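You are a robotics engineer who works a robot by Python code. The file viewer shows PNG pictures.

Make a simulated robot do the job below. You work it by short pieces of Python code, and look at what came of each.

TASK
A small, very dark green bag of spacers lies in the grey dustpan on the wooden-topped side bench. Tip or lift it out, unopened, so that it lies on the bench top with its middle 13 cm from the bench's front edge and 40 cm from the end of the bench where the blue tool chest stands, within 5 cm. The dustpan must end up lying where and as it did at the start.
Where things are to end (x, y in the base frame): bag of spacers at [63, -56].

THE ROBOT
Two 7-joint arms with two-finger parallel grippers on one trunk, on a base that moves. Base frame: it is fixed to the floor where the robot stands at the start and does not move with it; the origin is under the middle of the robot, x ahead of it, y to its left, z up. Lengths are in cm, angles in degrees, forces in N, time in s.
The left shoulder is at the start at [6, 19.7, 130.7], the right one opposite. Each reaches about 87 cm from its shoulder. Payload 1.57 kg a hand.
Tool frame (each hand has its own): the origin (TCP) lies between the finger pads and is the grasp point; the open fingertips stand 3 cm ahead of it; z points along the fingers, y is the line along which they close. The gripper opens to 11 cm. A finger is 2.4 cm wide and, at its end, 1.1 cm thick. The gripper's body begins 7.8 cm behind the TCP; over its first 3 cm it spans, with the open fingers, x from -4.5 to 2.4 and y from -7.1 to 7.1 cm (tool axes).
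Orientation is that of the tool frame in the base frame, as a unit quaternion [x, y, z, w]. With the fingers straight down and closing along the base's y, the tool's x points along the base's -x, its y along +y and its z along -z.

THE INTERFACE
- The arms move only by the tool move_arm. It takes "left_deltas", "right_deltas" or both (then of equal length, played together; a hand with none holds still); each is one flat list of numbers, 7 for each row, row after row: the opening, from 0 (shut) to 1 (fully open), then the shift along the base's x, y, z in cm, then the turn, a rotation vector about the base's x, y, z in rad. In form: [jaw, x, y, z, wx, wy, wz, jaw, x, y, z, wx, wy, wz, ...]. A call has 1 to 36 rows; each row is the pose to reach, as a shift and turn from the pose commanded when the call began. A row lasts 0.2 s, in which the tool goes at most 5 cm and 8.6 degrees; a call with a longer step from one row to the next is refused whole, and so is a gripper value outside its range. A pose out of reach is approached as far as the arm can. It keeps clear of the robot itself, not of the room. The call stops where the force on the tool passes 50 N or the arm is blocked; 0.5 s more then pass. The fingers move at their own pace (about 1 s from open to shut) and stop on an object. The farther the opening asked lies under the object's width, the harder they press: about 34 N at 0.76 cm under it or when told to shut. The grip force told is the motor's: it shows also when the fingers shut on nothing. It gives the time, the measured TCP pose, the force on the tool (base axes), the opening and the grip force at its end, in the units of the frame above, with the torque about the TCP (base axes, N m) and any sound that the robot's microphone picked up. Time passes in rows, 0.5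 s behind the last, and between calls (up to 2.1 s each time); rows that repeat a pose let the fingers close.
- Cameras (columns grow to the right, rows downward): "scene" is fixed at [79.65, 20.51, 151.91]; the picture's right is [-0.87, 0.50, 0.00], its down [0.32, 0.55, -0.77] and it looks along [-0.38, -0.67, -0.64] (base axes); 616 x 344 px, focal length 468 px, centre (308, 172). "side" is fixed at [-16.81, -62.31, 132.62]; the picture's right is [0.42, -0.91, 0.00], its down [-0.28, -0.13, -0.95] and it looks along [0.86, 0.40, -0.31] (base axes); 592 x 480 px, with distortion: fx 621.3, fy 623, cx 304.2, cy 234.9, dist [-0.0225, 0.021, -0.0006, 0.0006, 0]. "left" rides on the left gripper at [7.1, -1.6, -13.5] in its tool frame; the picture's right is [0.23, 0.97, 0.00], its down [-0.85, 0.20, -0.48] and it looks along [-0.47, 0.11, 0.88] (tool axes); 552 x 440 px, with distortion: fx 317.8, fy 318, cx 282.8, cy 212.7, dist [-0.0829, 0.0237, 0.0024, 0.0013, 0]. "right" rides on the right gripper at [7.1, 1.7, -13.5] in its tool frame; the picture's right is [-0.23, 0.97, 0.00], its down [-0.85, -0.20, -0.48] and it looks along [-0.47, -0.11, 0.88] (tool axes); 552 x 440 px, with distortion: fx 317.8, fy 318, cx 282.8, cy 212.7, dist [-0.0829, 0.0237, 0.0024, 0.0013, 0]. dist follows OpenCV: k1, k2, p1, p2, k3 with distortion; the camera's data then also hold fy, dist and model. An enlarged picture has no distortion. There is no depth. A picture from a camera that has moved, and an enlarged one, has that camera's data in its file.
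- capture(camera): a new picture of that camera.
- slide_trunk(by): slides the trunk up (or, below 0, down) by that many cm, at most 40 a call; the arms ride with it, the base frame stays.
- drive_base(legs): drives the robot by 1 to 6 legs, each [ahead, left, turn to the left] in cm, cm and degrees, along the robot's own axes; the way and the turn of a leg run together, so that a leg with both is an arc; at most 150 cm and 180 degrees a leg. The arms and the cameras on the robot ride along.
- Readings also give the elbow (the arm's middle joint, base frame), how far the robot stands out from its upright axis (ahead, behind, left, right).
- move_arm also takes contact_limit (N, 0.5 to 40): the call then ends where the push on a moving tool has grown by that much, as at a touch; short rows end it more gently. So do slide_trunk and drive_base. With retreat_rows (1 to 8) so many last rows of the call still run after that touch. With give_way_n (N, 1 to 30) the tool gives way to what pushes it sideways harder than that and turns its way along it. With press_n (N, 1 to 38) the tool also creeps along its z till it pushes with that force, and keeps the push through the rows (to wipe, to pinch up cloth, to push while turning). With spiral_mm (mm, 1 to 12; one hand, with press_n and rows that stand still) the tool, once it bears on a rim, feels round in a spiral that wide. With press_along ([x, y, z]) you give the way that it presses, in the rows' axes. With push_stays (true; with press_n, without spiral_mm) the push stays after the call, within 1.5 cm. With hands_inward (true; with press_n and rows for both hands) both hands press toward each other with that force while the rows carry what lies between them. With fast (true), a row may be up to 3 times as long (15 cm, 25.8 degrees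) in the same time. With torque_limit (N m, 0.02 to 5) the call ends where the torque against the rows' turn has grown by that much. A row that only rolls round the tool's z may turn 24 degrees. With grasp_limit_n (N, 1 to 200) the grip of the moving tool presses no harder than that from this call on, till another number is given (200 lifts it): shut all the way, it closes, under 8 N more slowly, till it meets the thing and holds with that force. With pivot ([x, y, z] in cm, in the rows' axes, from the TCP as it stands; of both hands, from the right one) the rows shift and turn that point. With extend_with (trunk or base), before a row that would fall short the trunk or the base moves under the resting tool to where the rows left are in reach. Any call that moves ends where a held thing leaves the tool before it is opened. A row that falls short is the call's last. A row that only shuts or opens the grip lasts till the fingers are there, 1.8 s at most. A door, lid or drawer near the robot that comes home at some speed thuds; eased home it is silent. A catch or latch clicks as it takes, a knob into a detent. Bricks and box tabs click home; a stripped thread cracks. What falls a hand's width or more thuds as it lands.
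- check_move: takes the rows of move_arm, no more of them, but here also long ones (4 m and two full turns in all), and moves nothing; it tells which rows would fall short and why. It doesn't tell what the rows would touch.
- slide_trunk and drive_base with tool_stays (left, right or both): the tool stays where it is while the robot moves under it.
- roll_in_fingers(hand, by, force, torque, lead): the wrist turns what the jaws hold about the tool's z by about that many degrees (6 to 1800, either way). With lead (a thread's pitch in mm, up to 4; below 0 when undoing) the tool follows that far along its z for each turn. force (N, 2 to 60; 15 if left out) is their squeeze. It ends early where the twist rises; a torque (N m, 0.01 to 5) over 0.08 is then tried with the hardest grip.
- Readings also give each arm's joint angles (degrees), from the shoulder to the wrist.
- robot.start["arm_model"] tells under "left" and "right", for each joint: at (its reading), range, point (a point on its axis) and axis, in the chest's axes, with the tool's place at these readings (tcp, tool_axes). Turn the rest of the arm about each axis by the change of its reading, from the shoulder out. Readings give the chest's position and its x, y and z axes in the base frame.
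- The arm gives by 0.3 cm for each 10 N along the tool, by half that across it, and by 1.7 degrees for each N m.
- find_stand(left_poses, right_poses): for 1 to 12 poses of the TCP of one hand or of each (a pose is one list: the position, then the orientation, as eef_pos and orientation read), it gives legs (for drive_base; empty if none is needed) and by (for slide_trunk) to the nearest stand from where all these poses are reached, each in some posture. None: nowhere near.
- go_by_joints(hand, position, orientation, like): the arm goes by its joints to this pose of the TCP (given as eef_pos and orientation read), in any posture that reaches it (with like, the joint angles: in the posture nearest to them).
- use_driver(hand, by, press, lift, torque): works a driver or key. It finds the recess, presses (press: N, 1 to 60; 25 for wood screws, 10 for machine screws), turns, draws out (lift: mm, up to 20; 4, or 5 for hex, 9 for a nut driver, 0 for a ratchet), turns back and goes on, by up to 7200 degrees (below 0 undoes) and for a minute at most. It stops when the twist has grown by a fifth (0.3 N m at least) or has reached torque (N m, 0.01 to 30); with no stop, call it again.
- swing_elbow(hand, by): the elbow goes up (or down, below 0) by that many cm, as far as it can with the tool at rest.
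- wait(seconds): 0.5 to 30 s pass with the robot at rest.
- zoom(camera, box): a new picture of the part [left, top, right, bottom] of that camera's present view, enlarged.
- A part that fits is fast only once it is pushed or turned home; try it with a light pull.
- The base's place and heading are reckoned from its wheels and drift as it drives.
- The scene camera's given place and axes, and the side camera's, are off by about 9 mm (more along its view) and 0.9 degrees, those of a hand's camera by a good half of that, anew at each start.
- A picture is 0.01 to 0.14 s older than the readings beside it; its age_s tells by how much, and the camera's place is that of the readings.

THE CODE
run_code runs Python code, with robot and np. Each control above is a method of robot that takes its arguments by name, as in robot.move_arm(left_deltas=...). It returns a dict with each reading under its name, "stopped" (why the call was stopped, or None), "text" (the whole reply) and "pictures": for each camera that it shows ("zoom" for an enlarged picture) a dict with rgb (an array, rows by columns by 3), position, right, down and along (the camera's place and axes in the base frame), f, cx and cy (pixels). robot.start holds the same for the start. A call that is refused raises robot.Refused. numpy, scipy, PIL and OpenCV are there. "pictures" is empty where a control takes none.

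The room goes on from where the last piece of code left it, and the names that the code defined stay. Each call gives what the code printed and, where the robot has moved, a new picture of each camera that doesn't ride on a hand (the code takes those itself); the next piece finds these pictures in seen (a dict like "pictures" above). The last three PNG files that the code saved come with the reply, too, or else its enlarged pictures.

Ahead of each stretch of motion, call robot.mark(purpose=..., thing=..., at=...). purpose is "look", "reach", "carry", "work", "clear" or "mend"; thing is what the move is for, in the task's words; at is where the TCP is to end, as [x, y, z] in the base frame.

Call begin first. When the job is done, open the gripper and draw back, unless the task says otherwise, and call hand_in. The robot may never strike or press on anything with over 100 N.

Request:
begin()

```text
The code runs in /workdir/runs/start0.
t: 0.0
left_eef_pos: [44.85, -5.29, 110.25]
left_orientation: [0.0, 1.0, 0.0, -0.001]
left_ft_force: [-0.8, 0.8, 0.2]
left_torque: [-0.01, -0.01, -0.01]
left_gripper_width: 10.99
left_grip_force: 0.1
left_joint angles: [-27.9, 36.3, 6.4, 98.1, -5.3, 45.8, 36.8]
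left_elbow: [24.65, 9.51, 153.83]
right_eef_pos: [31.7, -32.1, 116.58]
right_orientation: [-0.001, 1.0, 0.001, -0.001]
right_ft_force: [0.6, 0.3, -0.1]
right_torque: [0.0, 0.0, -0.04]
right_gripper_width: 11.02
right_grip_force: 0.1
right_joint angles: [5.0, 2.8, -20.9, 135.5, 1.5, 41.9, -27.0]
right_elbow: [10.75, -21.18, 161.76]
trunk travel left (down, up): [-80.2, 18.8]
robot x, y, heading: [0.17, -0.03, -0.2]
stands out: [50.4, 29.0, 28.6, 39.2]
chest position: [0.2, -0.21, 130.63]
chest axes: [[1.0, 0.0, -0.0018], [0.0, 1.0, 0.0013], [0.0018, -0.0013, 1.0]]
at 0 s; pictures: scene, side
```

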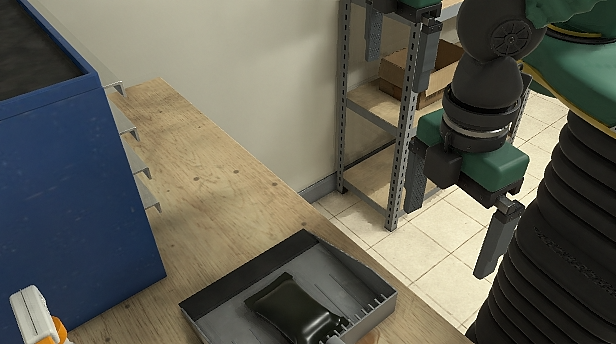

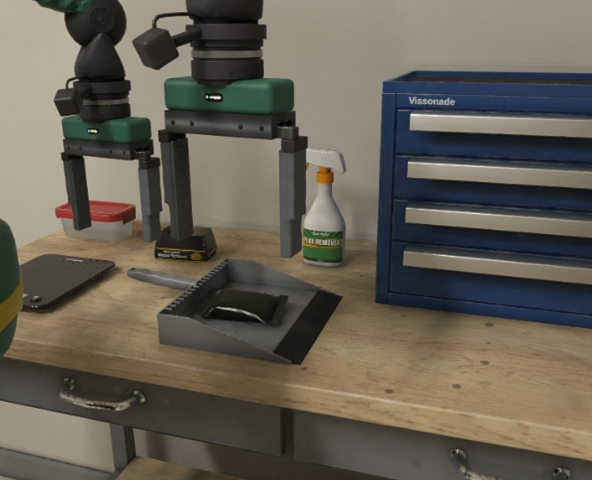

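```python
from PIL import Image
import cv2, json
print(robot.start.keys())
for k,v in robot.start['pictures'].items():
    print(k,{a:b for a,b in v.items() if a!='rgb'})
print(robot.start['arm_model'])
pics={}
for c in ['left','right']:
    r=robot.capture(camera=c)
    p=r['pictures'][c]; pics[c]=p
    print(c,{a:b for a,b in p.items() if a!='rgb'})
    Image.fromarray(p['rgb']).resize((1104,880),Image.LANCZOS).save(c+'0.png')
r=robot.zoom(camera='side',box=[110,220,370,400])
z=r['pictures']['zoom']; pics['zside']=z
print({a:b for a,b in z.items() if a!='rgb'}, z['rgb'].shape)
Image.fromarray(z['rgb']).save('zs.png')
```

```text
dict_keys(['stopped', 'text', 't', 'left_eef_pos', 'left_orientation', 'left_ft_force', 'left_torque', 'left_gripper_width', 'left_grip_force', 'left_joint angles', 'left_elbow', 'right_eef_pos', 'right_orientation', 'right_ft_force', 'right_torque', 'right_gripper_width', 'right_grip_force', 'right_joint angles', 'right_elbow', 'trunk travel left (down, up)', 'robot x, y, heading', 'stands out', 'chest position', 'chest axes', 'pictures', 'arm_model'])
scene {'position': array([ 79.65,  20.51, 151.91]), 'right': array([-0.8662,  0.4997,  0.    ]), 'down': array([ 0.3196,  0.5541, -0.7687]), 'along': array([-0.3841, -0.6658, -0.6397]), 'f': 467.9, 'cx': 308.0, 'cy': 172.0, 'age_s': 0.093}
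right {'position': array([ 24.7 , -30.34, 130.13]), 'right': array([0.226 , 0.9741, 0.0016]), 'down': array([ 0.8558, -0.1993,  0.4773]), 'along': array([ 0.4653, -0.1064, -0.8787]), 'f': 317.8, 'cx': 282.8, 'cy': 212.7, 'fy': 318.0, 'dist': array([-0.0829,  0.0237,  0.0024,  0.0013,  0.    ]), 'model': 'radial', 'age_s': 0.024}
left {'position': array([ 37.63,  -6.87, 123.69]), 'right': array([-2.265e-01,  9.740e-01,  2.000e-04]), 'down': array([0.8559, 0.1989, 0.4775]), 'along': array([ 0.4651,  0.1083, -0.8786]), 'f': 317.8, 'cx': 282.8, 'cy': 212.7, 'fy': 318.0, 'dist': array([-0.0829,  0.0237,  0.0024,  0.0013,  0.    ]), 'model': 'radial', 'age_s': 0.023}
side {'position': array([-16.81, -62.31, 132.62]), 'right': array([ 0.4244, -0.9055,  0.    ]), 'down': array([-0.2779, -0.1302, -0.9517]), 'along': array([ 0.8618,  0.4039, -0.3069]), 'f': 621.3, 'cx': 304.2, 'cy': 234.9, 'fy': 623.0, 'dist': array([-0.0225,  0.021 , -0.0006,  0.0006,  0.    ]), 'model': 'radial', 'age_s': 0.108}
{'left': {'at': [-27.89, 36.3, 6.41, 98.11, -5.31, 45.84, 36.77], 'range': [[-129.0, 129.0], [-18.0, 155.0], [-147.0, 147.0], [2.0, 147.0], [-164.0, 164.0], [-115.0, 115.0], [-172.0, 172.0]], 'point': [[5.79, 19.87, -9.92], [5.77, 19.88, 0.08], [10.63, 17.31, 7.6], [24.31, 9.63, 23.07], [32.18, 4.16, 18.74], [44.3, -4.89, 4.13], [44.32, -4.9, -2.87]], 'axis': [[-0.0018, 0.0013, 1.0], [0.4678, 0.8838, -0.0003], [-0.5218, 0.2759, -0.8072], [0.5445, 0.8361, -0.0662], [-0.5764, 0.4304, 0.6946], [0.5986, 0.8011, 0.0003], [-0.0026, 0.0015, 1.0]], 'slides': [False, False, False, False, False, False, False], 'tcp': [44.37, -4.93, -20.17], 'tool_axes': [[-1.0, -0.0001, -0.0026], [-0.0001, 1.0, -0.0015], [0.0026, -0.0015, -1.0]]}, 'right': {'at': [5.03, 2.77, -20.89, 135.5, 1.5, 41.88, -27.01], 'range':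 [[-129.0, 129.0], [-18.0, 155.0], [-147.0, 147.0], [2.0, 147.0], [-164.0, 164.0], [-115.0, 115.0], [-172.0, 172.0]], 'point': [[5.79, -19.57, -9.87], [5.77, -19.55, 0.13], [6.2, -19.58, 9.44], [10.4, -21.2, 31.01], [18.69, -25.33, 26.03], [31.25, -31.73, 10.41], [31.26, -31.74, 3.41]], 'axis': [[0.0018, -0.0013, -1.0], [0.0877, 0.9961, -0.0011], [0.0464, -0.003, 0.9989], [0.4368, 0.8994, -0.0176], [0.5966, -0.3043, -0.7426], [0.4543, 0.8909, -0.0001], [0.0025, -0.0014, -1.0]], 'slides': [False, False, False, False, False, False, False], 'tcp': [31.31, -31.76, -13.89], 'tool_axes': [[-1.0, 0.0001, -0.0025], [0.0001, 1.0, -0.0014], [0.0025, -0.0014, -1.0]]}}
left {'position': array([ 37.63,  -6.87, 123.69]), 'right': array([-2.265e-01,  9.740e-01,  2.000e-04]), 'down': array([0.8559, 0.1989, 0.4775]), 'along': array([ 0.4651,  0.1083, -0.8786]), 'f': 317.8, 'cx': 282.8, 'cy': 212.7, 'fy': 318.0, 'dist': array([-0.0829,  0.0237,  0.0024,  0.0013,  0.    ]), 'model': 'radial', 'age_s': 0.023}
right {'position': array([ 24.7 , -30.34, 130.13]), 'right': array([0.226 , 0.9741, 0.0016]), 'down': array([ 0.8558, -0.1993,  0.4773]), 'along': array([ 0.4653, -0.1064, -0.8787]), 'f': 317.8, 'cx': 282.8, 'cy': 212.7, 'fy': 318.0, 'dist': array([-0.0829,  0.0237,  0.0024,  0.0013,  0.    ]), 'model': 'radial', 'age_s': 0.024}
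{'position': array([-16.81, -62.31, 132.62]), 'right': array([ 0.4244, -0.9055,  0.    ]), 'down': array([-0.2779, -0.1302, -0.9517]), 'along': array([ 0.8618,  0.4039, -0.3069]), 'f': 1409.5, 'cx': 442.5, 'cy': 70.4, 'age_s': 0.108} (483, 592, 3)
at 0 s; pictures: left0.png, right0.png, zs.png
```

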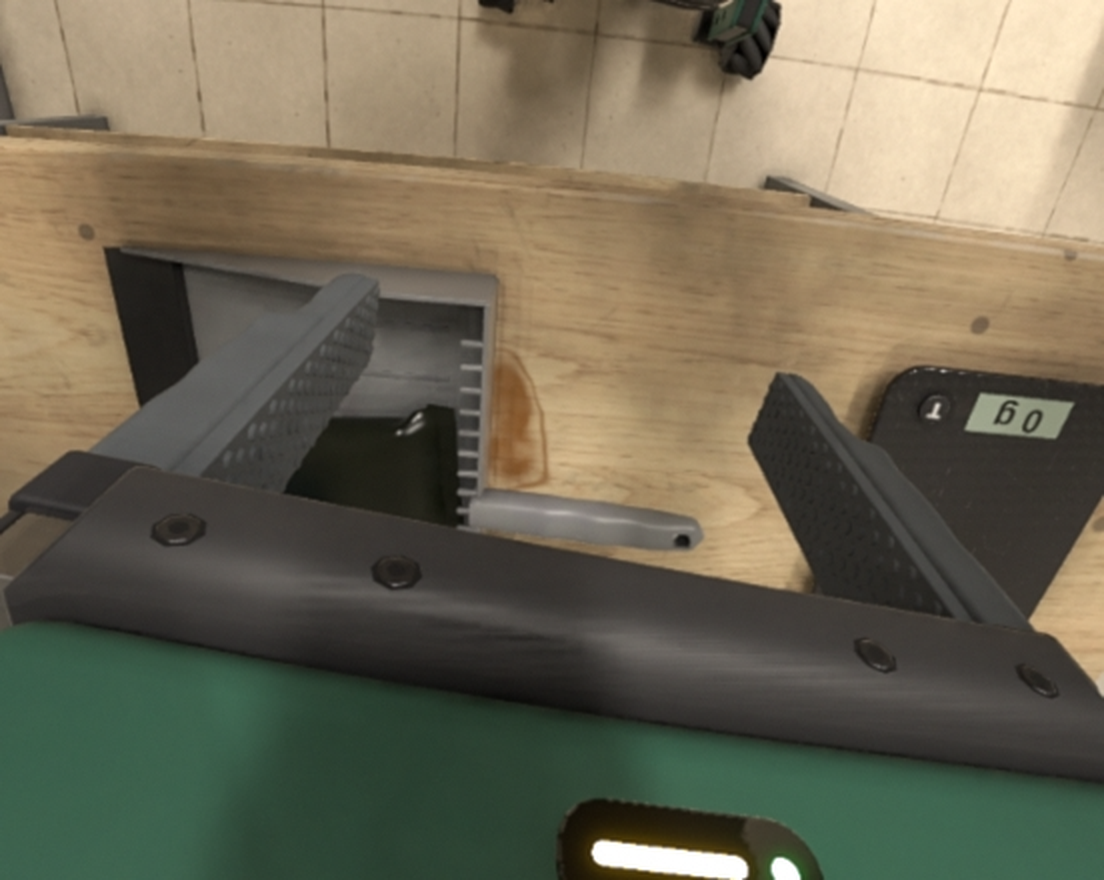

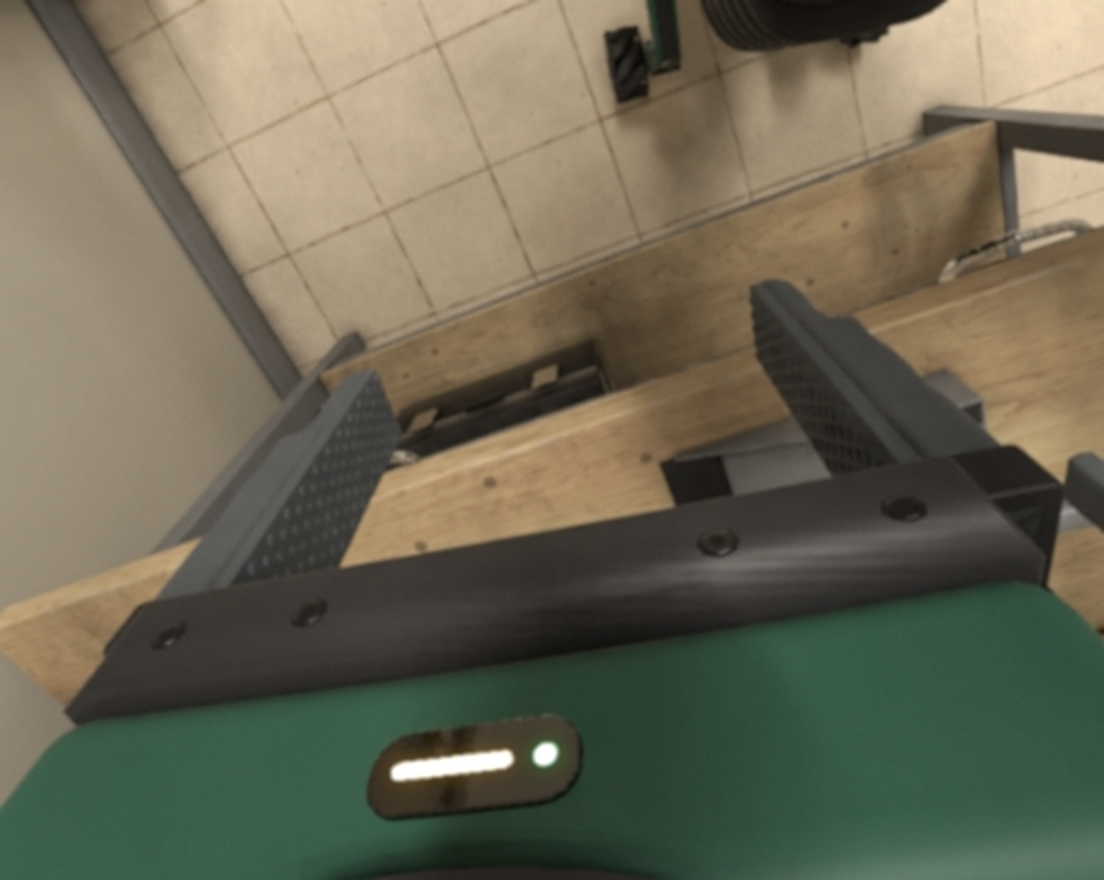

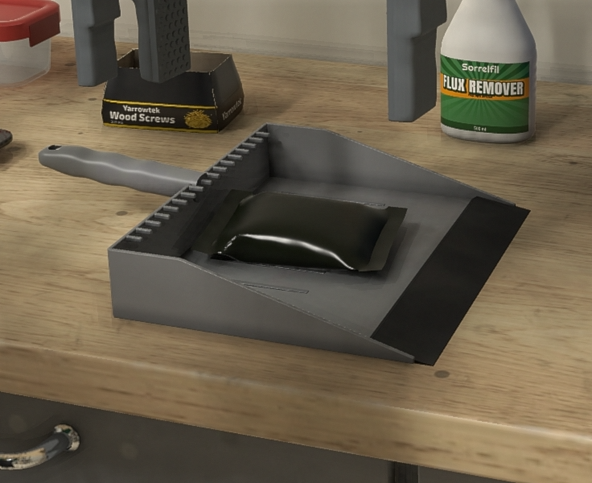

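```python
r=robot.zoom(camera='scene',box=[170,215,410,344])
z=r['pictures']['zoom']; pics['zscene']=z
print({a:b for a,b in z.items() if a!='rgb'}, z['rgb'].shape)
Image.fromarray(z['rgb']).resize((z['rgb'].shape[1]*2,z['rgb'].shape[0]*2),Image.LANCZOS).save('zsc.png')
r=robot.zoom(camera='side',box=[185,270,305,340])
z=r['pictures']['zoom']; pics['zside2']=z
print({a:b for a,b in z.items() if a!='rgb'}, z['rgb'].shape)
im=(255*(z['rgb']/255.)**0.6).astype(np.uint8)
Image.fromarray(im).resize((z['rgb'].shape[1]*2,z['rgb'].shape[0]*2),Image.LANCZOS).save('zs2.png')
pics['scene']=robot.start['pictures']['scene'];pics['side']=robot.start['pictures']['side']
Image.fromarray(pics['scene']['rgb']).resize((1232,688),Image.LANCZOS).save('sc.png')
```

```text
{'position': array([ 79.65,  20.51, 151.91]), 'right': array([-0.8662,  0.4997,  0.    ]), 'down': array([ 0.3196,  0.5541, -0.7687]), 'along': array([-0.3841, -0.6658, -0.6397]), 'f': 1200.8, 'cx': 354.2, 'cy': -97.5, 'age_s': 0.093} (344, 616, 3)
{'position': array([-16.81, -62.31, 132.62]), 'right': array([ 0.4244, -0.9055,  0.    ]), 'down': array([-0.2779, -0.1302, -0.9517]), 'along': array([ 0.8618,  0.4039, -0.3069]), 'f': 3057.7, 'cx': 587.8, 'cy': -103.5, 'age_s': 0.108} (483, 592, 3)
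at 0 s; pictures: zsc.png, zs2.png, sc.png
```

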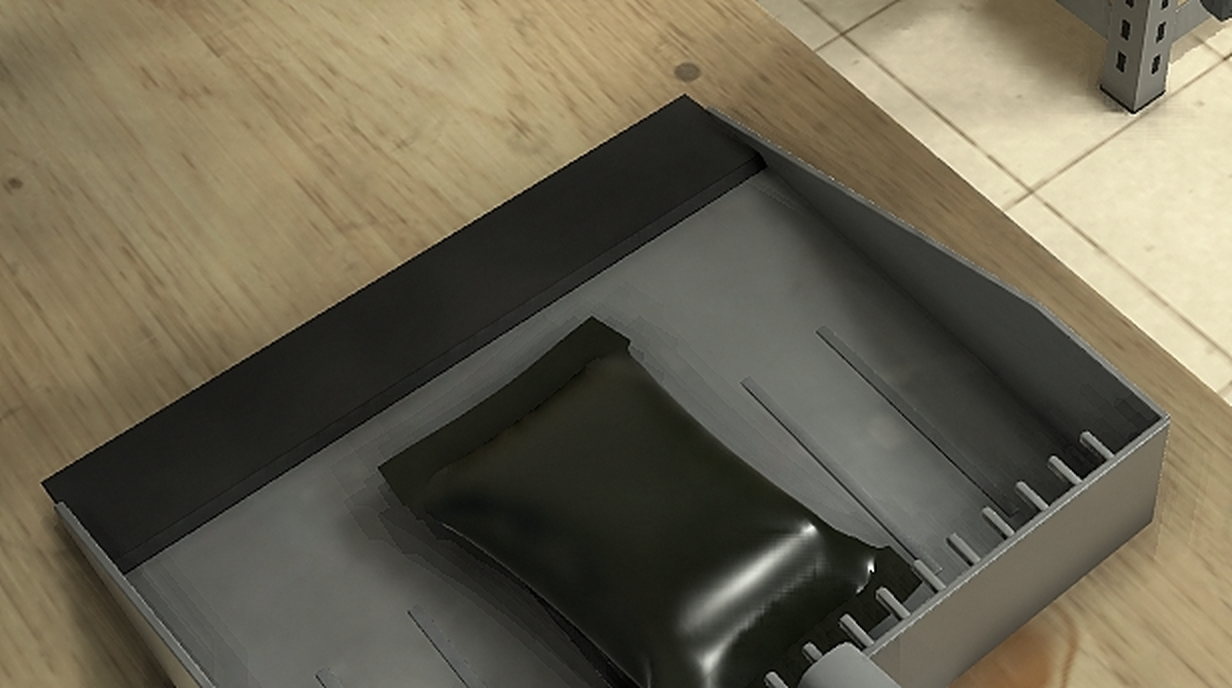

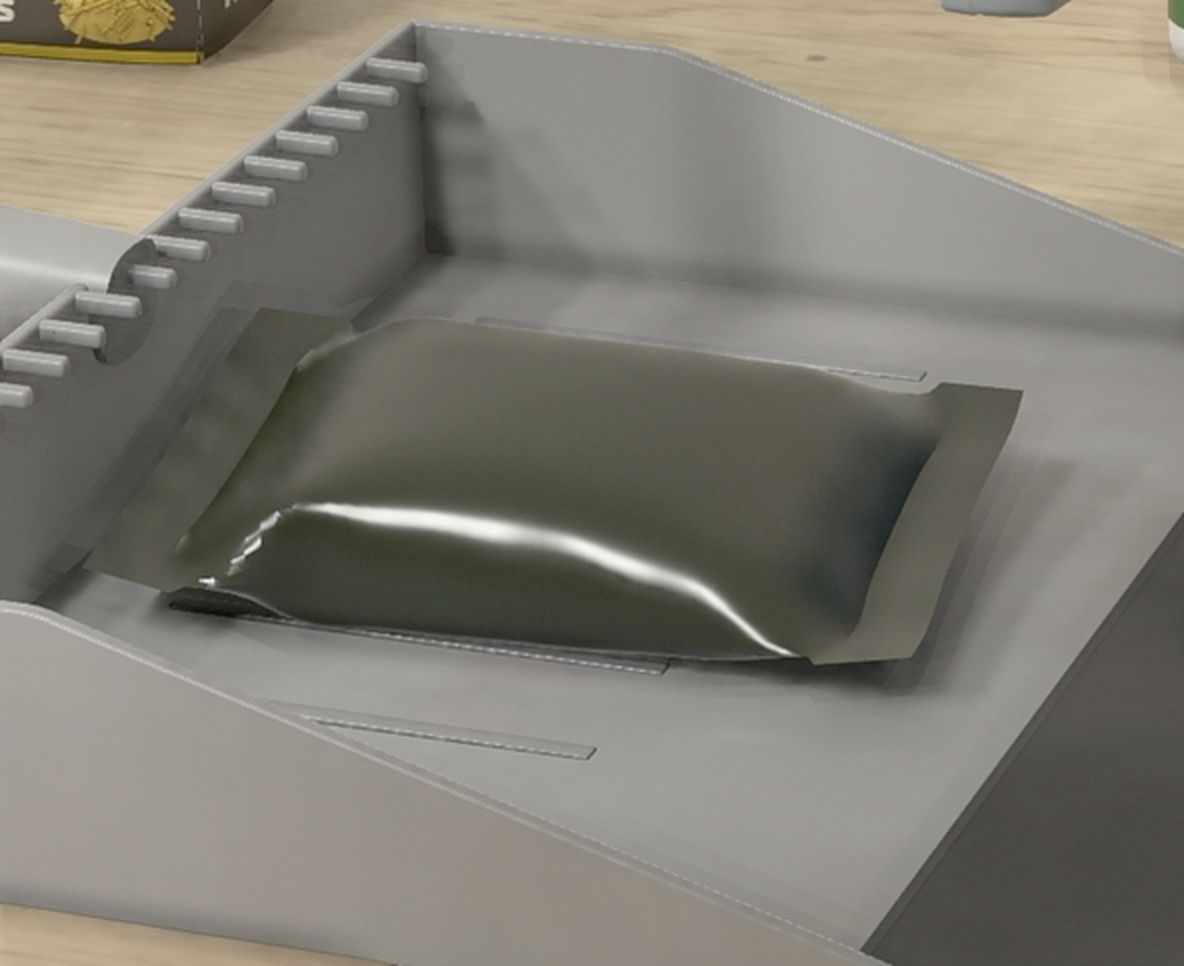

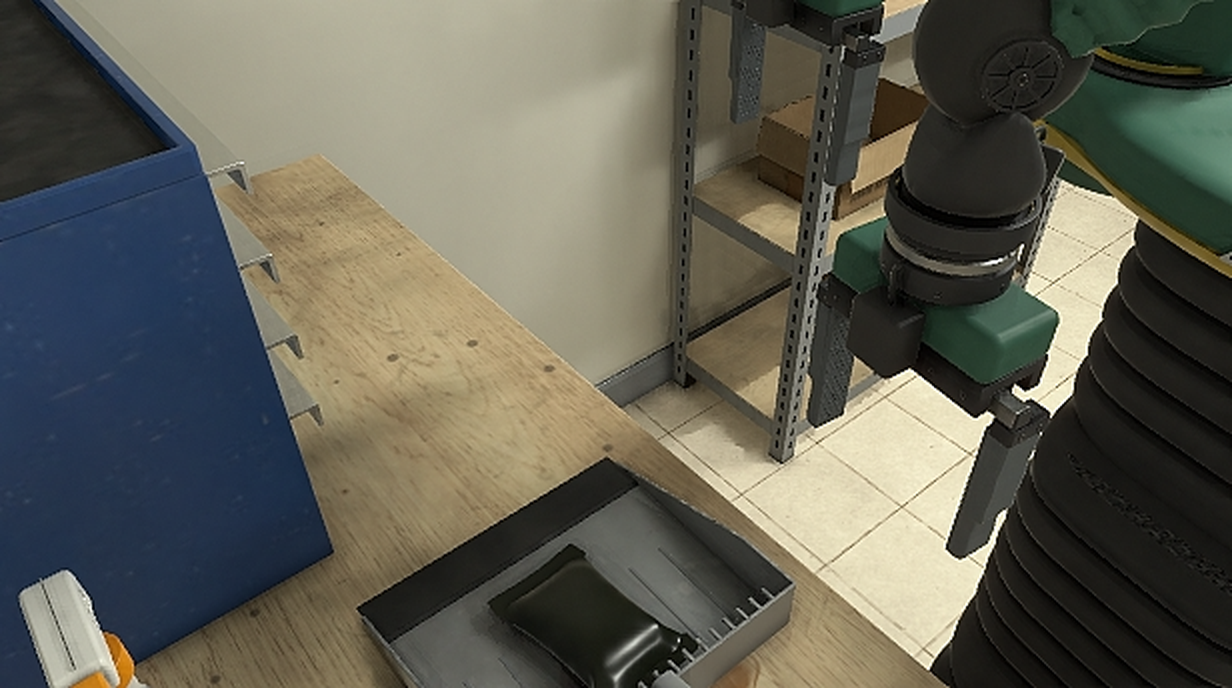

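```python
def ray(p,u,v,s=1):
    u=(u+0.5)/s-0.5; v=(v+0.5)/s-0.5
    if 'dist' in p:
        K=np.array([[p['f'],0,p['cx']],[0,p.get('fy',p['f']),p['cy']],[0,0,1]])
        x,y=cv2.undistortPoints(np.array([[[u,v]]],float),K,np.array(p['dist']))[0,0]
    else:
        x=(u-p['cx'])/p['f']; y=(v-p['cy'])/p['f']
    d=np.array(p['along'])+x*np.array(p['right'])+y*np.array(p['down'])
    return np.array(p['position'],float), d/np.linalg.norm(d)
def tri(*rs):
    A=np.zeros((3,3));b=np.zeros(3)
    for o,d in rs:
        M=np.eye(3)-np.outer(d,d);A+=M;b+=M@o
    x=np.linalg.solve(A,b)
    return x.round(2),[round(float(np.linalg.norm(np.cross(x-o,d))),2) for o,d in rs]
def onz(r,z):
    o,d=r;return (o+d*(z-o[2])/d[2]).round(2)
def proj(p,X):
    X=np.array(X,float)-p['position']
    c=np.array([X@p['right'],X@p['down'],X@p['along']])
    if 'dist' in p:
        K=np.array([[p['f'],0,p['cx']],[0,p.get('fy',p['f']),p['cy']],[0,0,1]])
        return cv2.projectPoints(c[None],np.zeros(3),np.zeros(3),K,np.array(p['dist']))[0][0,0]
    return np.array([p['cx']+p['f']*c[0]/c[2],p['cy']+p['f']*c[1]/c[2]])
P=pics
R=lambda n,u,v,s=1: ray(P[n],u,v,s)
print('lipnear',tri(R('zscene',685,95,2),R('zside',433,364),R('left',106,249,2),R('right',661,462,2)))
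print('lipnear fixed',tri(R('zscene',685,95,2),R('zside',433,364)))
print('lipnear hands',tri(R('left',106,249,2),R('right',661,462,2)))
print('lipfar',tri(R('zscene',42,484,2),R('zside',530,210)))
print('backtop near',tri(R('zscene',1168,418,2),R('zside',108,250),R('left',494,305,2)))
print('backbot near',tri(R('zscene',1151,520,2),R('zside',114,317),R('left',497,276,2)))
print('knot',tri(R('zscene',687,72,2),R('zside',442,374),R('left',86,232,2),R('right',646,457,2)))
print('bag near lip',tri(R('zscene',592,317,2),R('zside2',915,657,2)))
print('bag far lip',tri(R('zscene',378,467,2),R('zside2',1022,391,2)))
print('bag near back',tri(R('left',456,407,2),R('zside2',83,567,2)))
print('bag near back seam',tri(R('left',428,405,2),R('zside2',168,592,2),R('zscene',888,546,2)))
```

```text
lipnear (array([ 50.79, -29.79,  89.98]), [0.78, 0.19, 0.37, 0.8])
lipnear fixed (array([ 51.06, -30.19,  90.04]), [0.31, 0.31])
lipnear hands (array([ 49.98, -29.07,  90.93]), [0.06, 0.06])
lipfar (array([ 75.71, -26.45,  89.6 ]), [0.15, 0.15])
backtop near (array([47.6 , -8.56, 94.61]), [0.3, 0.24, 0.49])
backbot near (array([47.59, -8.65, 89.82]), [0.07, 0.21, 0.27])
knot (array([ 50.1 , -30.79,  89.93]), [0.8, 0.12, 0.4, 0.78])
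bag near lip (array([ 58.88, -22.56,  91.2 ]), [0.16, 0.16])
bag far lip (array([ 67.14, -20.29,  91.98]), [0.16, 0.16])
bag near back (array([55.1 , -9.43, 91.5 ]), [0.24, 0.24])
bag near back seam (array([ 55.39, -11.01,  91.33]), [0.19, 0.08, 0.12])
at 0 s; pictures: none, as the robot has not moved
```

```python
from PIL import ImageDraw
def projN(p,X):
    X=np.array(X,float)-p['position']
    c=np.stack([X@p['right'],X@p['down'],X@p['along']],-1)
    x=c[...,0]/c[...,2];y=c[...,1]/c[...,2]
    if 'dist' in p:
        k1,k2,p1,p2,k3=p['dist'];r2=x*x+y*y;k=1+k1*r2+k2*r2*r2
        x,y=x*k+2*p1*x*y+p2*(r2+2*x*x),y*k+p1*(r2+2*y*y)+2*p2*x*y
    return p['cx']+p['f']*x,p['cy']+p.get('fy',p['f'])*y
def ortho(p,z,xr,yr,s,g=5,gam=0.7):
    # image up = +x, image left = +y
    xs=np.arange(xr[1],xr[0],-1/s);ys=np.arange(yr[1],yr[0],-1/s)
    X,Y=np.meshgrid(xs,ys,indexing='ij')
    u,v=projN(p,np.stack([X,Y,np.full_like(X,z)],-1))
    im=cv2.remap((255*(p['rgb']/255.)**gam).astype(np.uint8),u.astype(np.float32),v.astype(np.float32),cv2.INTER_CUBIC)
    I=Image.fromarray(im);d=ImageDraw.Draw(I,'RGBA')
    for x in range(int(np.ceil(xr[0]/g))*g,int(xr[1])+1,g):
        d.line([(0,(xr[1]-x)*s),(I.width,(xr[1]-x)*s)],fill=(0,255,255,70));d.text((2,(xr[1]-x)*s),str(x),fill=(255,255,0))
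    for y in range(int(np.ceil(yr[0]/g))*g,int(yr[1])+1,g):
        d.line([((yr[1]-y)*s,0),((yr[1]-y)*s,I.height)],fill=(0,255,255,70));d.text(((yr[1]-y)*s,2),str(y),fill=(255,255,0))
    return I
ortho(P['scene'],89.9,(30,100),(-110,15),10).save('o1.png')
ortho(P['side'],89.9,(30,100),(-110,15),10).save('o2.png')
a=ortho(P['zscene'],91.6,(45,80),(-33,-3),22);b=ortho(P['zside'],91.6,(45,80),(-33,-3),22)
Image.fromarray(np.hstack([np.array(a),np.array(b)])).save('o3.png')
print('corner',tri(R('scene',320,154,2),R('right',0,622,2)),onz(R('scene',320,154,2),89.9),onz(R('right',0,622,2),89.9))
for uv in [(420,238),(600,388),(760,523),(940,676)]: print(onz(R('scene',*uv,2),89.9))
for n,u,v in [('far back',260,309),('near back',83,567),('near lip',915,657),('far lip',1022,391)]: print(n,onz(R('zside2',u,v,2),91.5))
print('chest corner',tri(R('scene',333,551,2),R('side',376,302)))
```

```text
corner (array([ 57.01, -97.44,  88.49]), [2.34, 2.34]) [ 57.23 -99.72  89.9 ] [ 54.08 -91.17  89.9 ]
[ 52.86 -73.12  89.9 ]
[ 47.15 -39.06  89.9 ]
[ 43.69 -17.62  89.9 ]
[40.87  0.33 89.9 ]
far back [65.49 -6.17 91.5 ]
near back [55.44 -9.45 91.5 ]
near lip [ 58.15 -22.78  91.5 ]
far lip [ 67.92 -19.74  91.5 ]
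chest corner (array([ 75.63, -32.56,  89.82]), [0.21, 0.21])
at 0 s; pictures: o1.png, o2.png, o3.png
```

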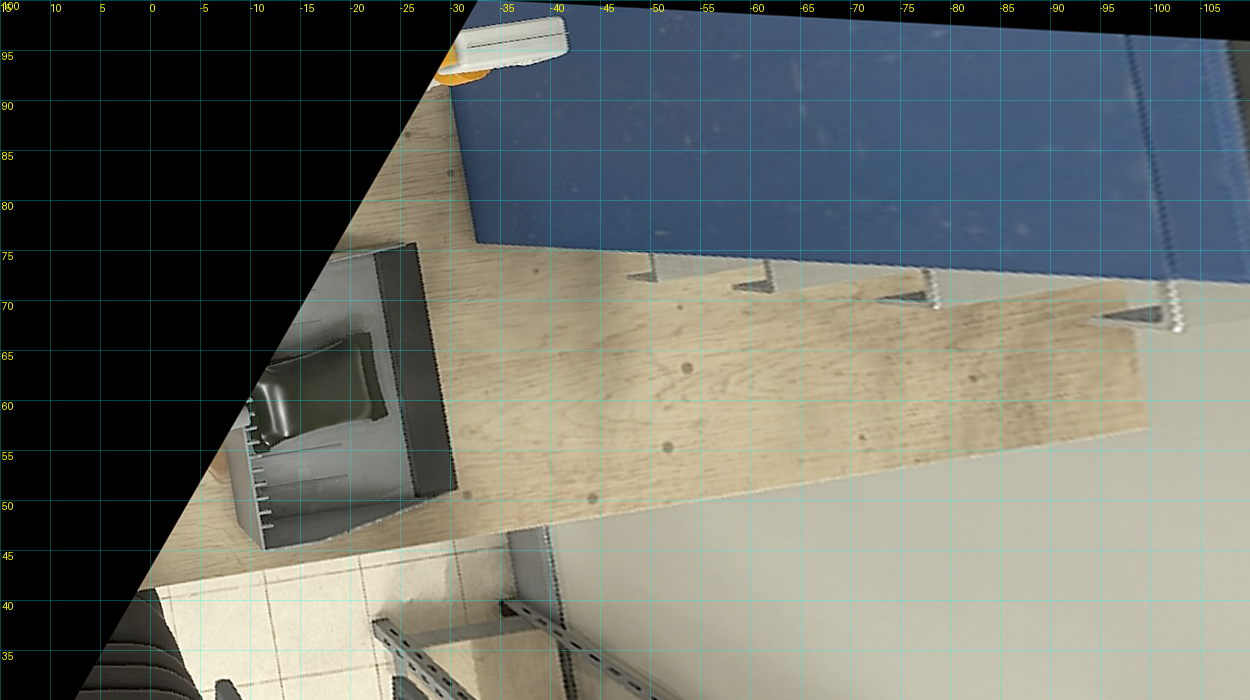

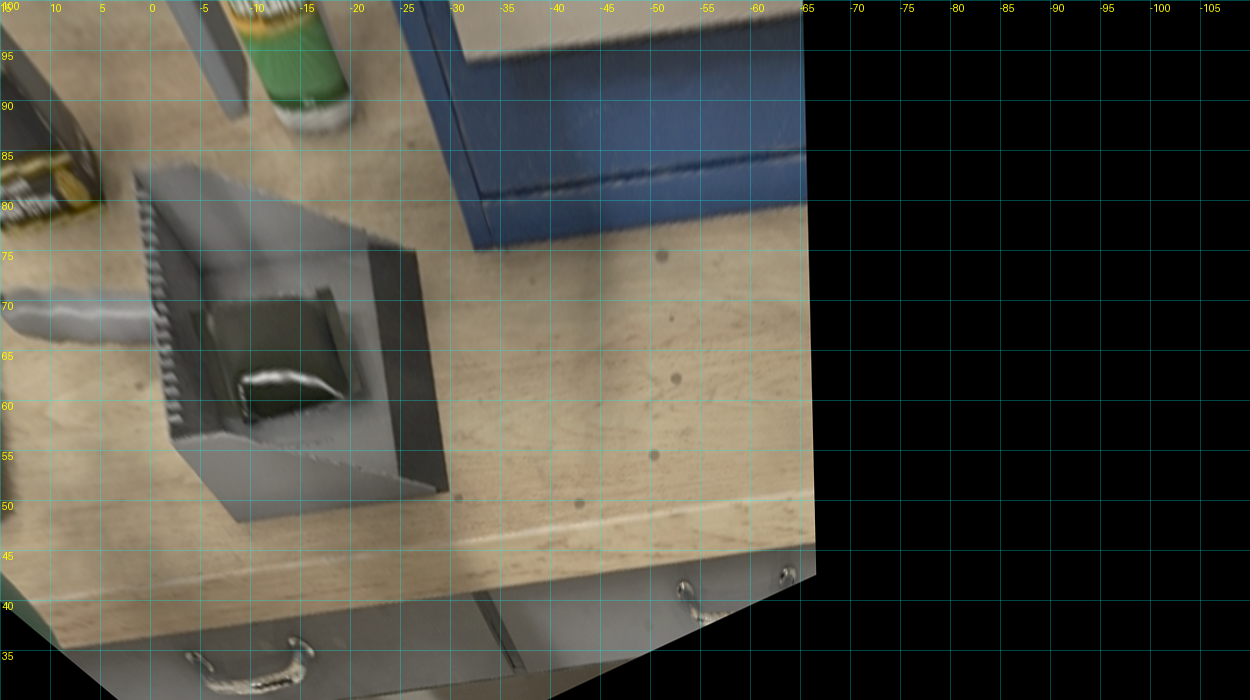

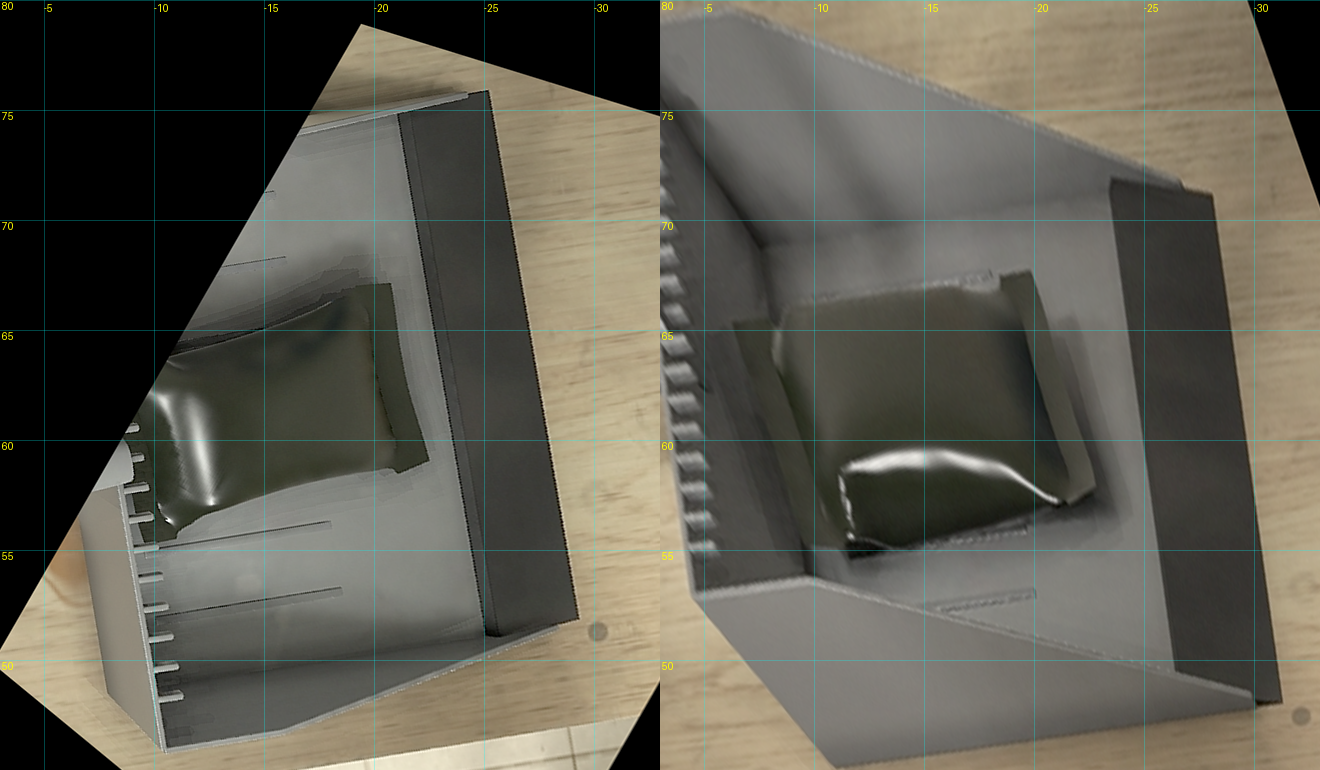

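```python
from scipy.spatial.transform import Rotation as Rot
st=robot.start
p0=np.array(st['right_eef_pos']);q0=Rot.from_quat(st['right_orientation'])
def rowto(p,q,jaw,pc=p0,qc=q0): return [jaw,*(np.array(p)-pc),*(q*qc.inv()).as_rotvec()]
def ori(yaw,lean=0): return Rot.from_euler('z',yaw,degrees=True)*Rot.from_quat([0,1,0,0])*Rot.from_euler('y',lean,degrees=True)
qg=ori(-74.3)
print(qg.as_matrix().round(2))
for name,seq in [('grasp',[((61.2,-14.9,104),qg),((61.2,-14.9,93.4),qg)]),
                 ('place',[((61.2,-14.9,104),qg),((61.2,-14.9,93.4),qg),((61.2,-14.9,101),qg),((63,-56,101),qg),((63,-56,93.4),qg)])]:
    rows=sum([rowto(p,q,1) for p,q in seq],[])
    print(name,robot.check_move(right_deltas=[float(x) for x in rows])['text'])
print(robot.find_stand(right_poses=[[61.2,-14.9,93.4,*qg.as_quat()],[63,-56,93.4,*qg.as_quat()],[63,-56,105,*qg.as_quat()]])['text'])
print(robot.find_stand(right_poses=[[63,-56,93.4,*qg.as_quat()],[63,-56,105,*qg.as_quat()]])['text'])
for uv in [(620,405),(675,378),(686,387),(781,462)]: print('floor',onz(R('scene',*uv,2),0))
for uv in [(105,55),(300,380),(630,100),(925,125)]: print('floor r',onz(R('right',*uv,2),0))
print('chest top',tri(R('scene',192,146,2),R('side',383,82)))
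print('handles',tri(R('scene',243,163,2),R('side',410,114)),tri(R('scene',317,405,2),R('side',403,250)))
```

```text
[[-0.27  0.96  0.  ]
 [ 0.96  0.27  0.  ]
 [ 0.    0.   -1.  ]]
grasp every row is in reach
place right hand would fall short: row 4, 5 (row 4: the arm is stretched; short by 9.8 cm and 0.0 degrees; no clear posture reaches the last pose from here; it does with the base 7.1 cm ahead and -7.1 to the left and the trunk moved by -15.0; it does with the tool turned by [-15.0, -26.0, 0.0] degrees about the base axes; with extend_with the robot looks for a place from which the rows are in reach)
legs: [[15.0, -7.5, 0.0], [0.0, 0.0, 15.0]]
by: 0.0
legs: [[15.0, -15.0, 0.0]]
by: 0.0
floor [  -1.15 -117.89    0.  ]
floor [ -17.52 -119.45    0.  ]
floor [ -18.06 -115.39    0.  ]
floor [-22.74 -84.39   0.  ]
floor r [  -2.42 -111.83    0.  ]
floor r [  68.23 -102.39    0.  ]
floor r [ 29.14 -19.01   0.  ]
floor r [45.09 35.7   0.  ]
chest top (array([ 76.42, -32.23, 126.29]), [0.67, 0.67])
handles (array([ 73.5, -37.5, 122. ]), [0.6, 0.6]) (array([ 73.13, -37.57, 100.76]), [0.38, 0.38])
at 0 s; pictures: scene, side
```

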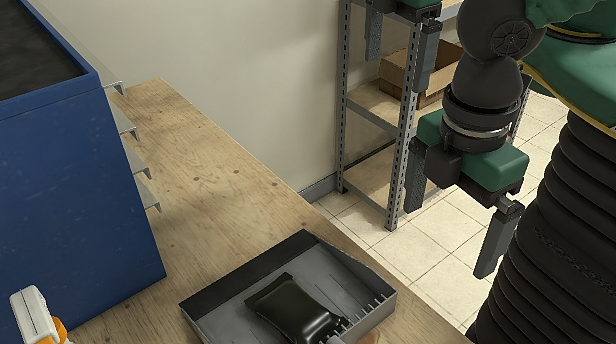

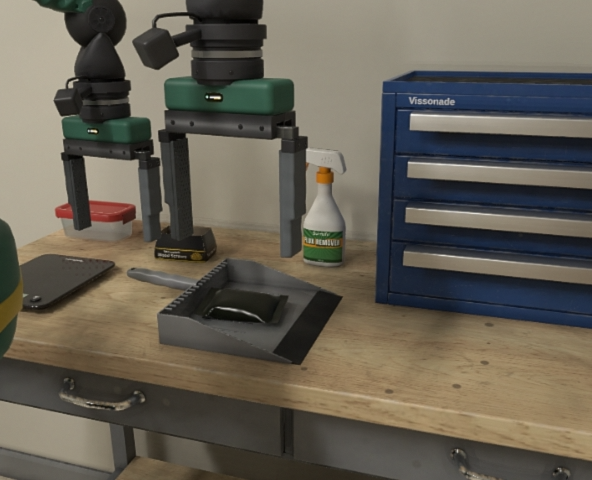

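```python
def ss(t): return t*t*(3-2*t)
def bez(pts,t):
    pts=[np.array(p,float) for p in pts]
    while len(pts)>1: pts=[a*(1-t)+b*t for a,b in zip(pts[:-1],pts[1:])]
    return pts[0]
def path(pts,rv,n,j0,j1=None):
    j1=j0 if j1 is None else j1
    rows=[]
    for i in range(1,n+1):
        t=ss(i/n)
        rows.append([j0+(j1-j0)*t,*(bez(pts,t)-np.array(pts[0])),*(np.array(rv)*t)])
    a=np.array([[0]*7]+rows)
    print('max step',np.linalg.norm(np.diff(a[:,1:4],axis=0),axis=1).max().round(2),np.degrees(np.linalg.norm(np.diff(a[:,4:],axis=0),axis=1).max()).round(2))
    return [float(x) for r in rows for x in r]
hover=np.array([61.2,-14.9,102.5])
rows=path([p0,(48,-31,113),(61.2,-19,110),hover],(qg*q0.inv()).as_rotvec(),15,1.0)
c=robot.check_move(right_deltas=rows);print(c['text'])
if 'every row is in reach' in c['text']:
    robot.mark(purpose='reach',thing='bag of spacers',at=[61.2,-14.9,93.4])
    r=robot.move_arm(right_deltas=rows);print(r['text'])
    p=robot.capture(camera='right')['pictures']['right'];P['r1']=p
    Image.fromarray((255*(p['rgb']/255.)**0.7).astype(np.uint8)).resize((1104,880),Image.LANCZOS).save('r1.png')
    ortho(p,91.5,(45,80),(-33,-3),22).save('o1.png')
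```

```text
max step 4.27 7.43
every row is in reach
t: 4.3
left_eef_pos: [44.78, -5.06, 110.11]
left_orientation: [0.0, 1.0, 0.0, -0.001]
left_ft_force: [0.4, -0.4, -0.1]
left_torque: [-0.01, 0.01, 0.01]
left_gripper_width: 10.99
left_grip_force: 0.0
left_joint angles: [-28.0, 36.1, 6.4, 98.3, -5.3, 45.9, 36.9]
left_elbow: [24.23, 9.6, 153.75]
right_eef_pos: [60.95, -14.84, 102.59]
right_orientation: [0.605, 0.796, -0.002, 0.001]
right_ft_force: [0.5, 0.5, 0.6]
right_torque: [0.02, -0.02, -0.02]
right_gripper_width: 11.02
right_grip_force: 0.0
right_joint angles: [-18.3, 61.5, -23.4, 69.4, 25.2, 53.9, 65.6]
right_elbow: [33.85, -11.84, 142.61]
right joints allow a turn about the tool's z of: [0.0, -280.0]
trunk travel left (down, up): [-80.2, 18.8]
robot x, y, heading: [0.17, -0.03, -0.2]
stands out: [68.2, 28.9, 28.7, 28.3]
chest position: [0.46, 0.07, 130.66]
chest axes: [[1.0, 0.0, -0.0027], [0.0, 1.0, 0.0006], [0.0027, -0.0006, 1.0]]
at 4 s; pictures: scene, side, r1.png, o1.png
```

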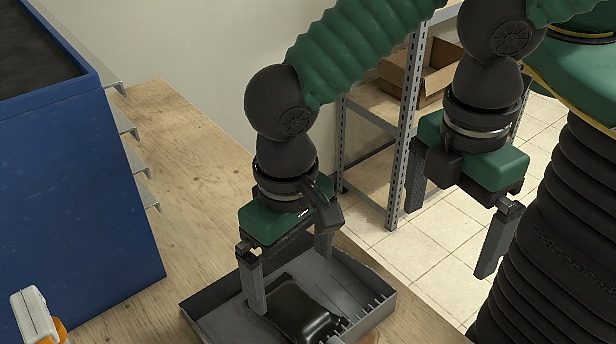

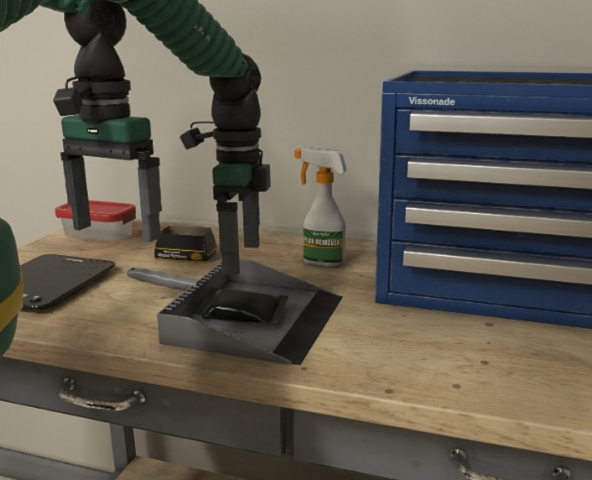

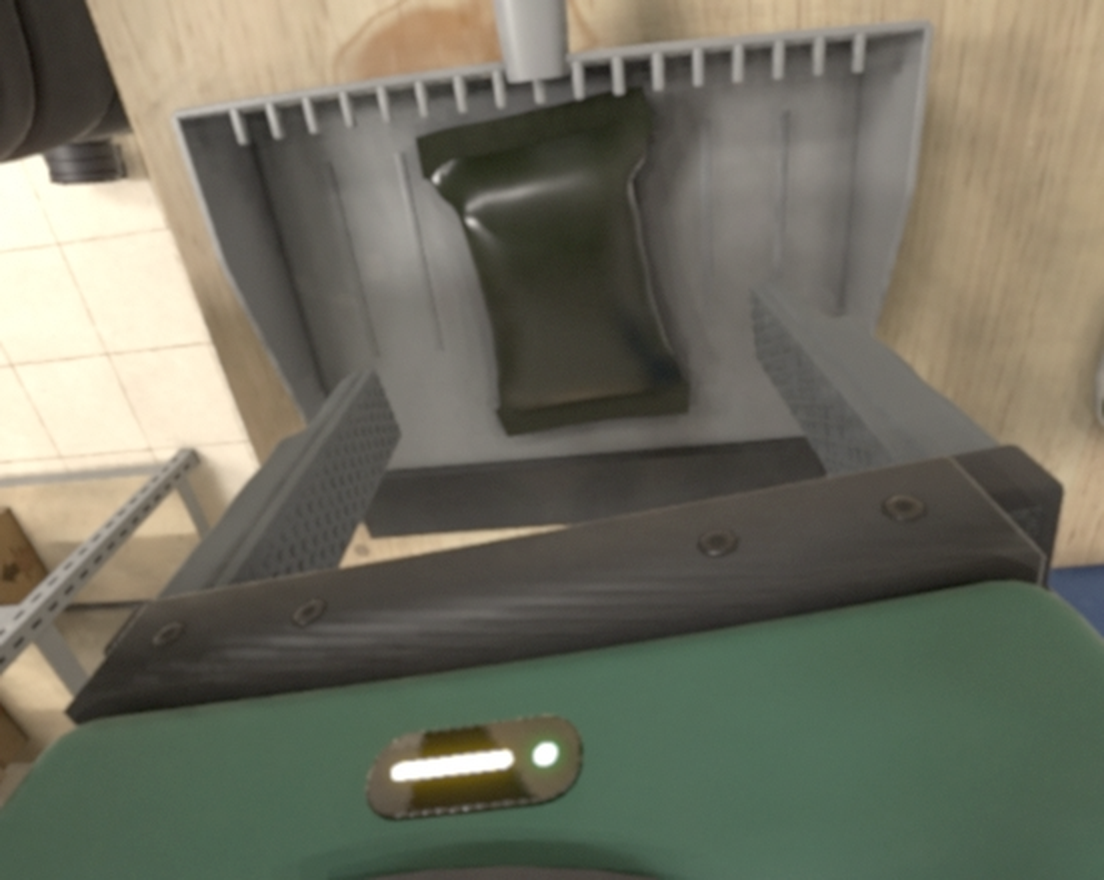

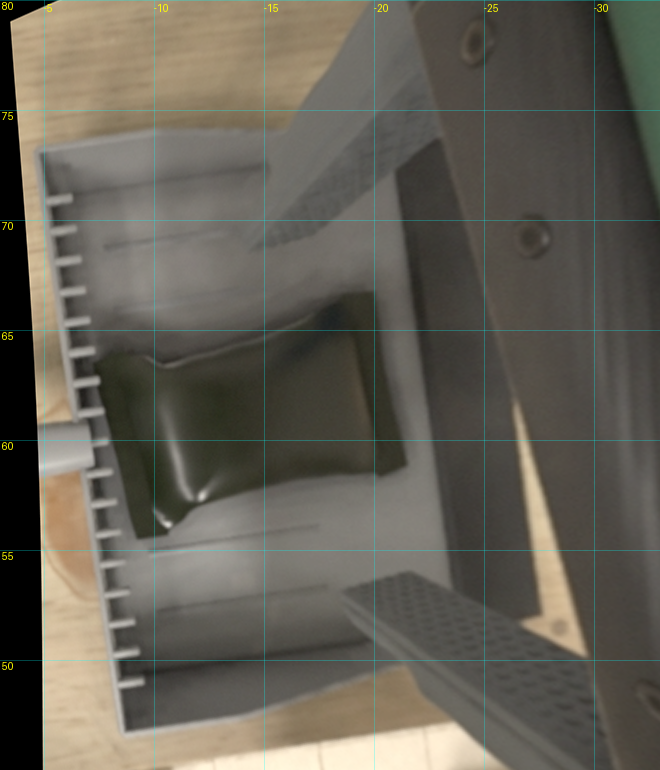

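```python
print('near lip',tri(R('zscene',592,317,2),R('zside2',915,657,2),R('r1',507,435,2)))
print('far lip',tri(R('zscene',378,467,2),R('zside2',1022,391,2),R('r1',689,412,2)))
print('near back',tri(R('left',456,407,2),R('zside2',83,567,2),R('r1',416,138,2)))
print('far back',tri(R('zside2',260,309,2),R('r1',643,88,2)))
print('rib1 end',tri(R('zscene',748,380,2),R('zside2',667,668,2),R('r1',440,349,2)))
print('rib2 end',tri(R('zscene',823,329,2),R('zside2',594,753,2),R('r1',379,356,2)))
print('lip',tri(R('zscene',685,95,2),R('zside',433,364),R('r1',373,536,2)))
print('backtop near',tri(R('zscene',1168,418,2),R('zside',108,250),R('r1',176,116,2)))
print('backtop far',tri(R('zside2',414,23,2),R('r1',930,24,2)))
# check of the fixed cameras against the known finger tips
Rm=Rot.from_quat(r['right_orientation']).as_matrix();tcp=np.array(r['right_eef_pos'])
out=[]
for cam,box in [('side',[195,200,285,290]),('scene',[220,220,350,330])]:
    z=robot.zoom(camera=cam,box=box)['pictures']['zoom']
    I=Image.fromarray(z['rgb']);d=ImageDraw.Draw(I)
    for sy in (-1,1):
        for yy in (5.5,6.6):
            for xx in (-1.2,1.2):
                u,v=proj(z,tcp+Rm@np.array([xx,sy*yy,3]));d.ellipse([u-2,v-2,u+2,v+2],fill='red')
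    I.save(cam+'_f.png')
I=Image.fromarray(P['r1']['rgb']).resize((1104,880),Image.LANCZOS);d=ImageDraw.Draw(I)
for sy in (-1,1):
    for yy in (5.5,6.6):
        for xx in (-1.2,1.2):
            u,v=proj(P['r1'],tcp+Rm@np.array([xx,sy*yy,3]))*2+0.5;d.ellipse([u-2,v-2,u+2,v+2],fill='red')
I.save('h_f.png')
```

```text
near lip (array([ 58.91, -22.29,  91.05]), [0.44, 0.08, 0.52])
far lip (array([ 67.02, -20.16,  91.86]), [0.37, 0.06, 0.42])
near back (array([55.36, -9.32, 91.29]), [0.31, 0.25, 0.14])
far back (array([63.54, -7.36, 92.43]), [0.11, 0.11])
rib1 end (array([ 56.18, -18.42,  91.01]), [0.33, 1.02, 0.77])
rib2 end (array([ 53.33, -18.84,  91.03]), [0.47, 0.97, 0.73])
lip (array([ 51.31, -29.82,  89.72]), [0.74, 0.07, 0.69])
backtop near (array([47.95, -8.63, 94.5 ]), [0.45, 0.08, 0.45])
backtop far (array([71.95, -5.12, 94.42]), [0.25, 0.25])
at 4 s; pictures: side_f.png, scene_f.png, h_f.png
```

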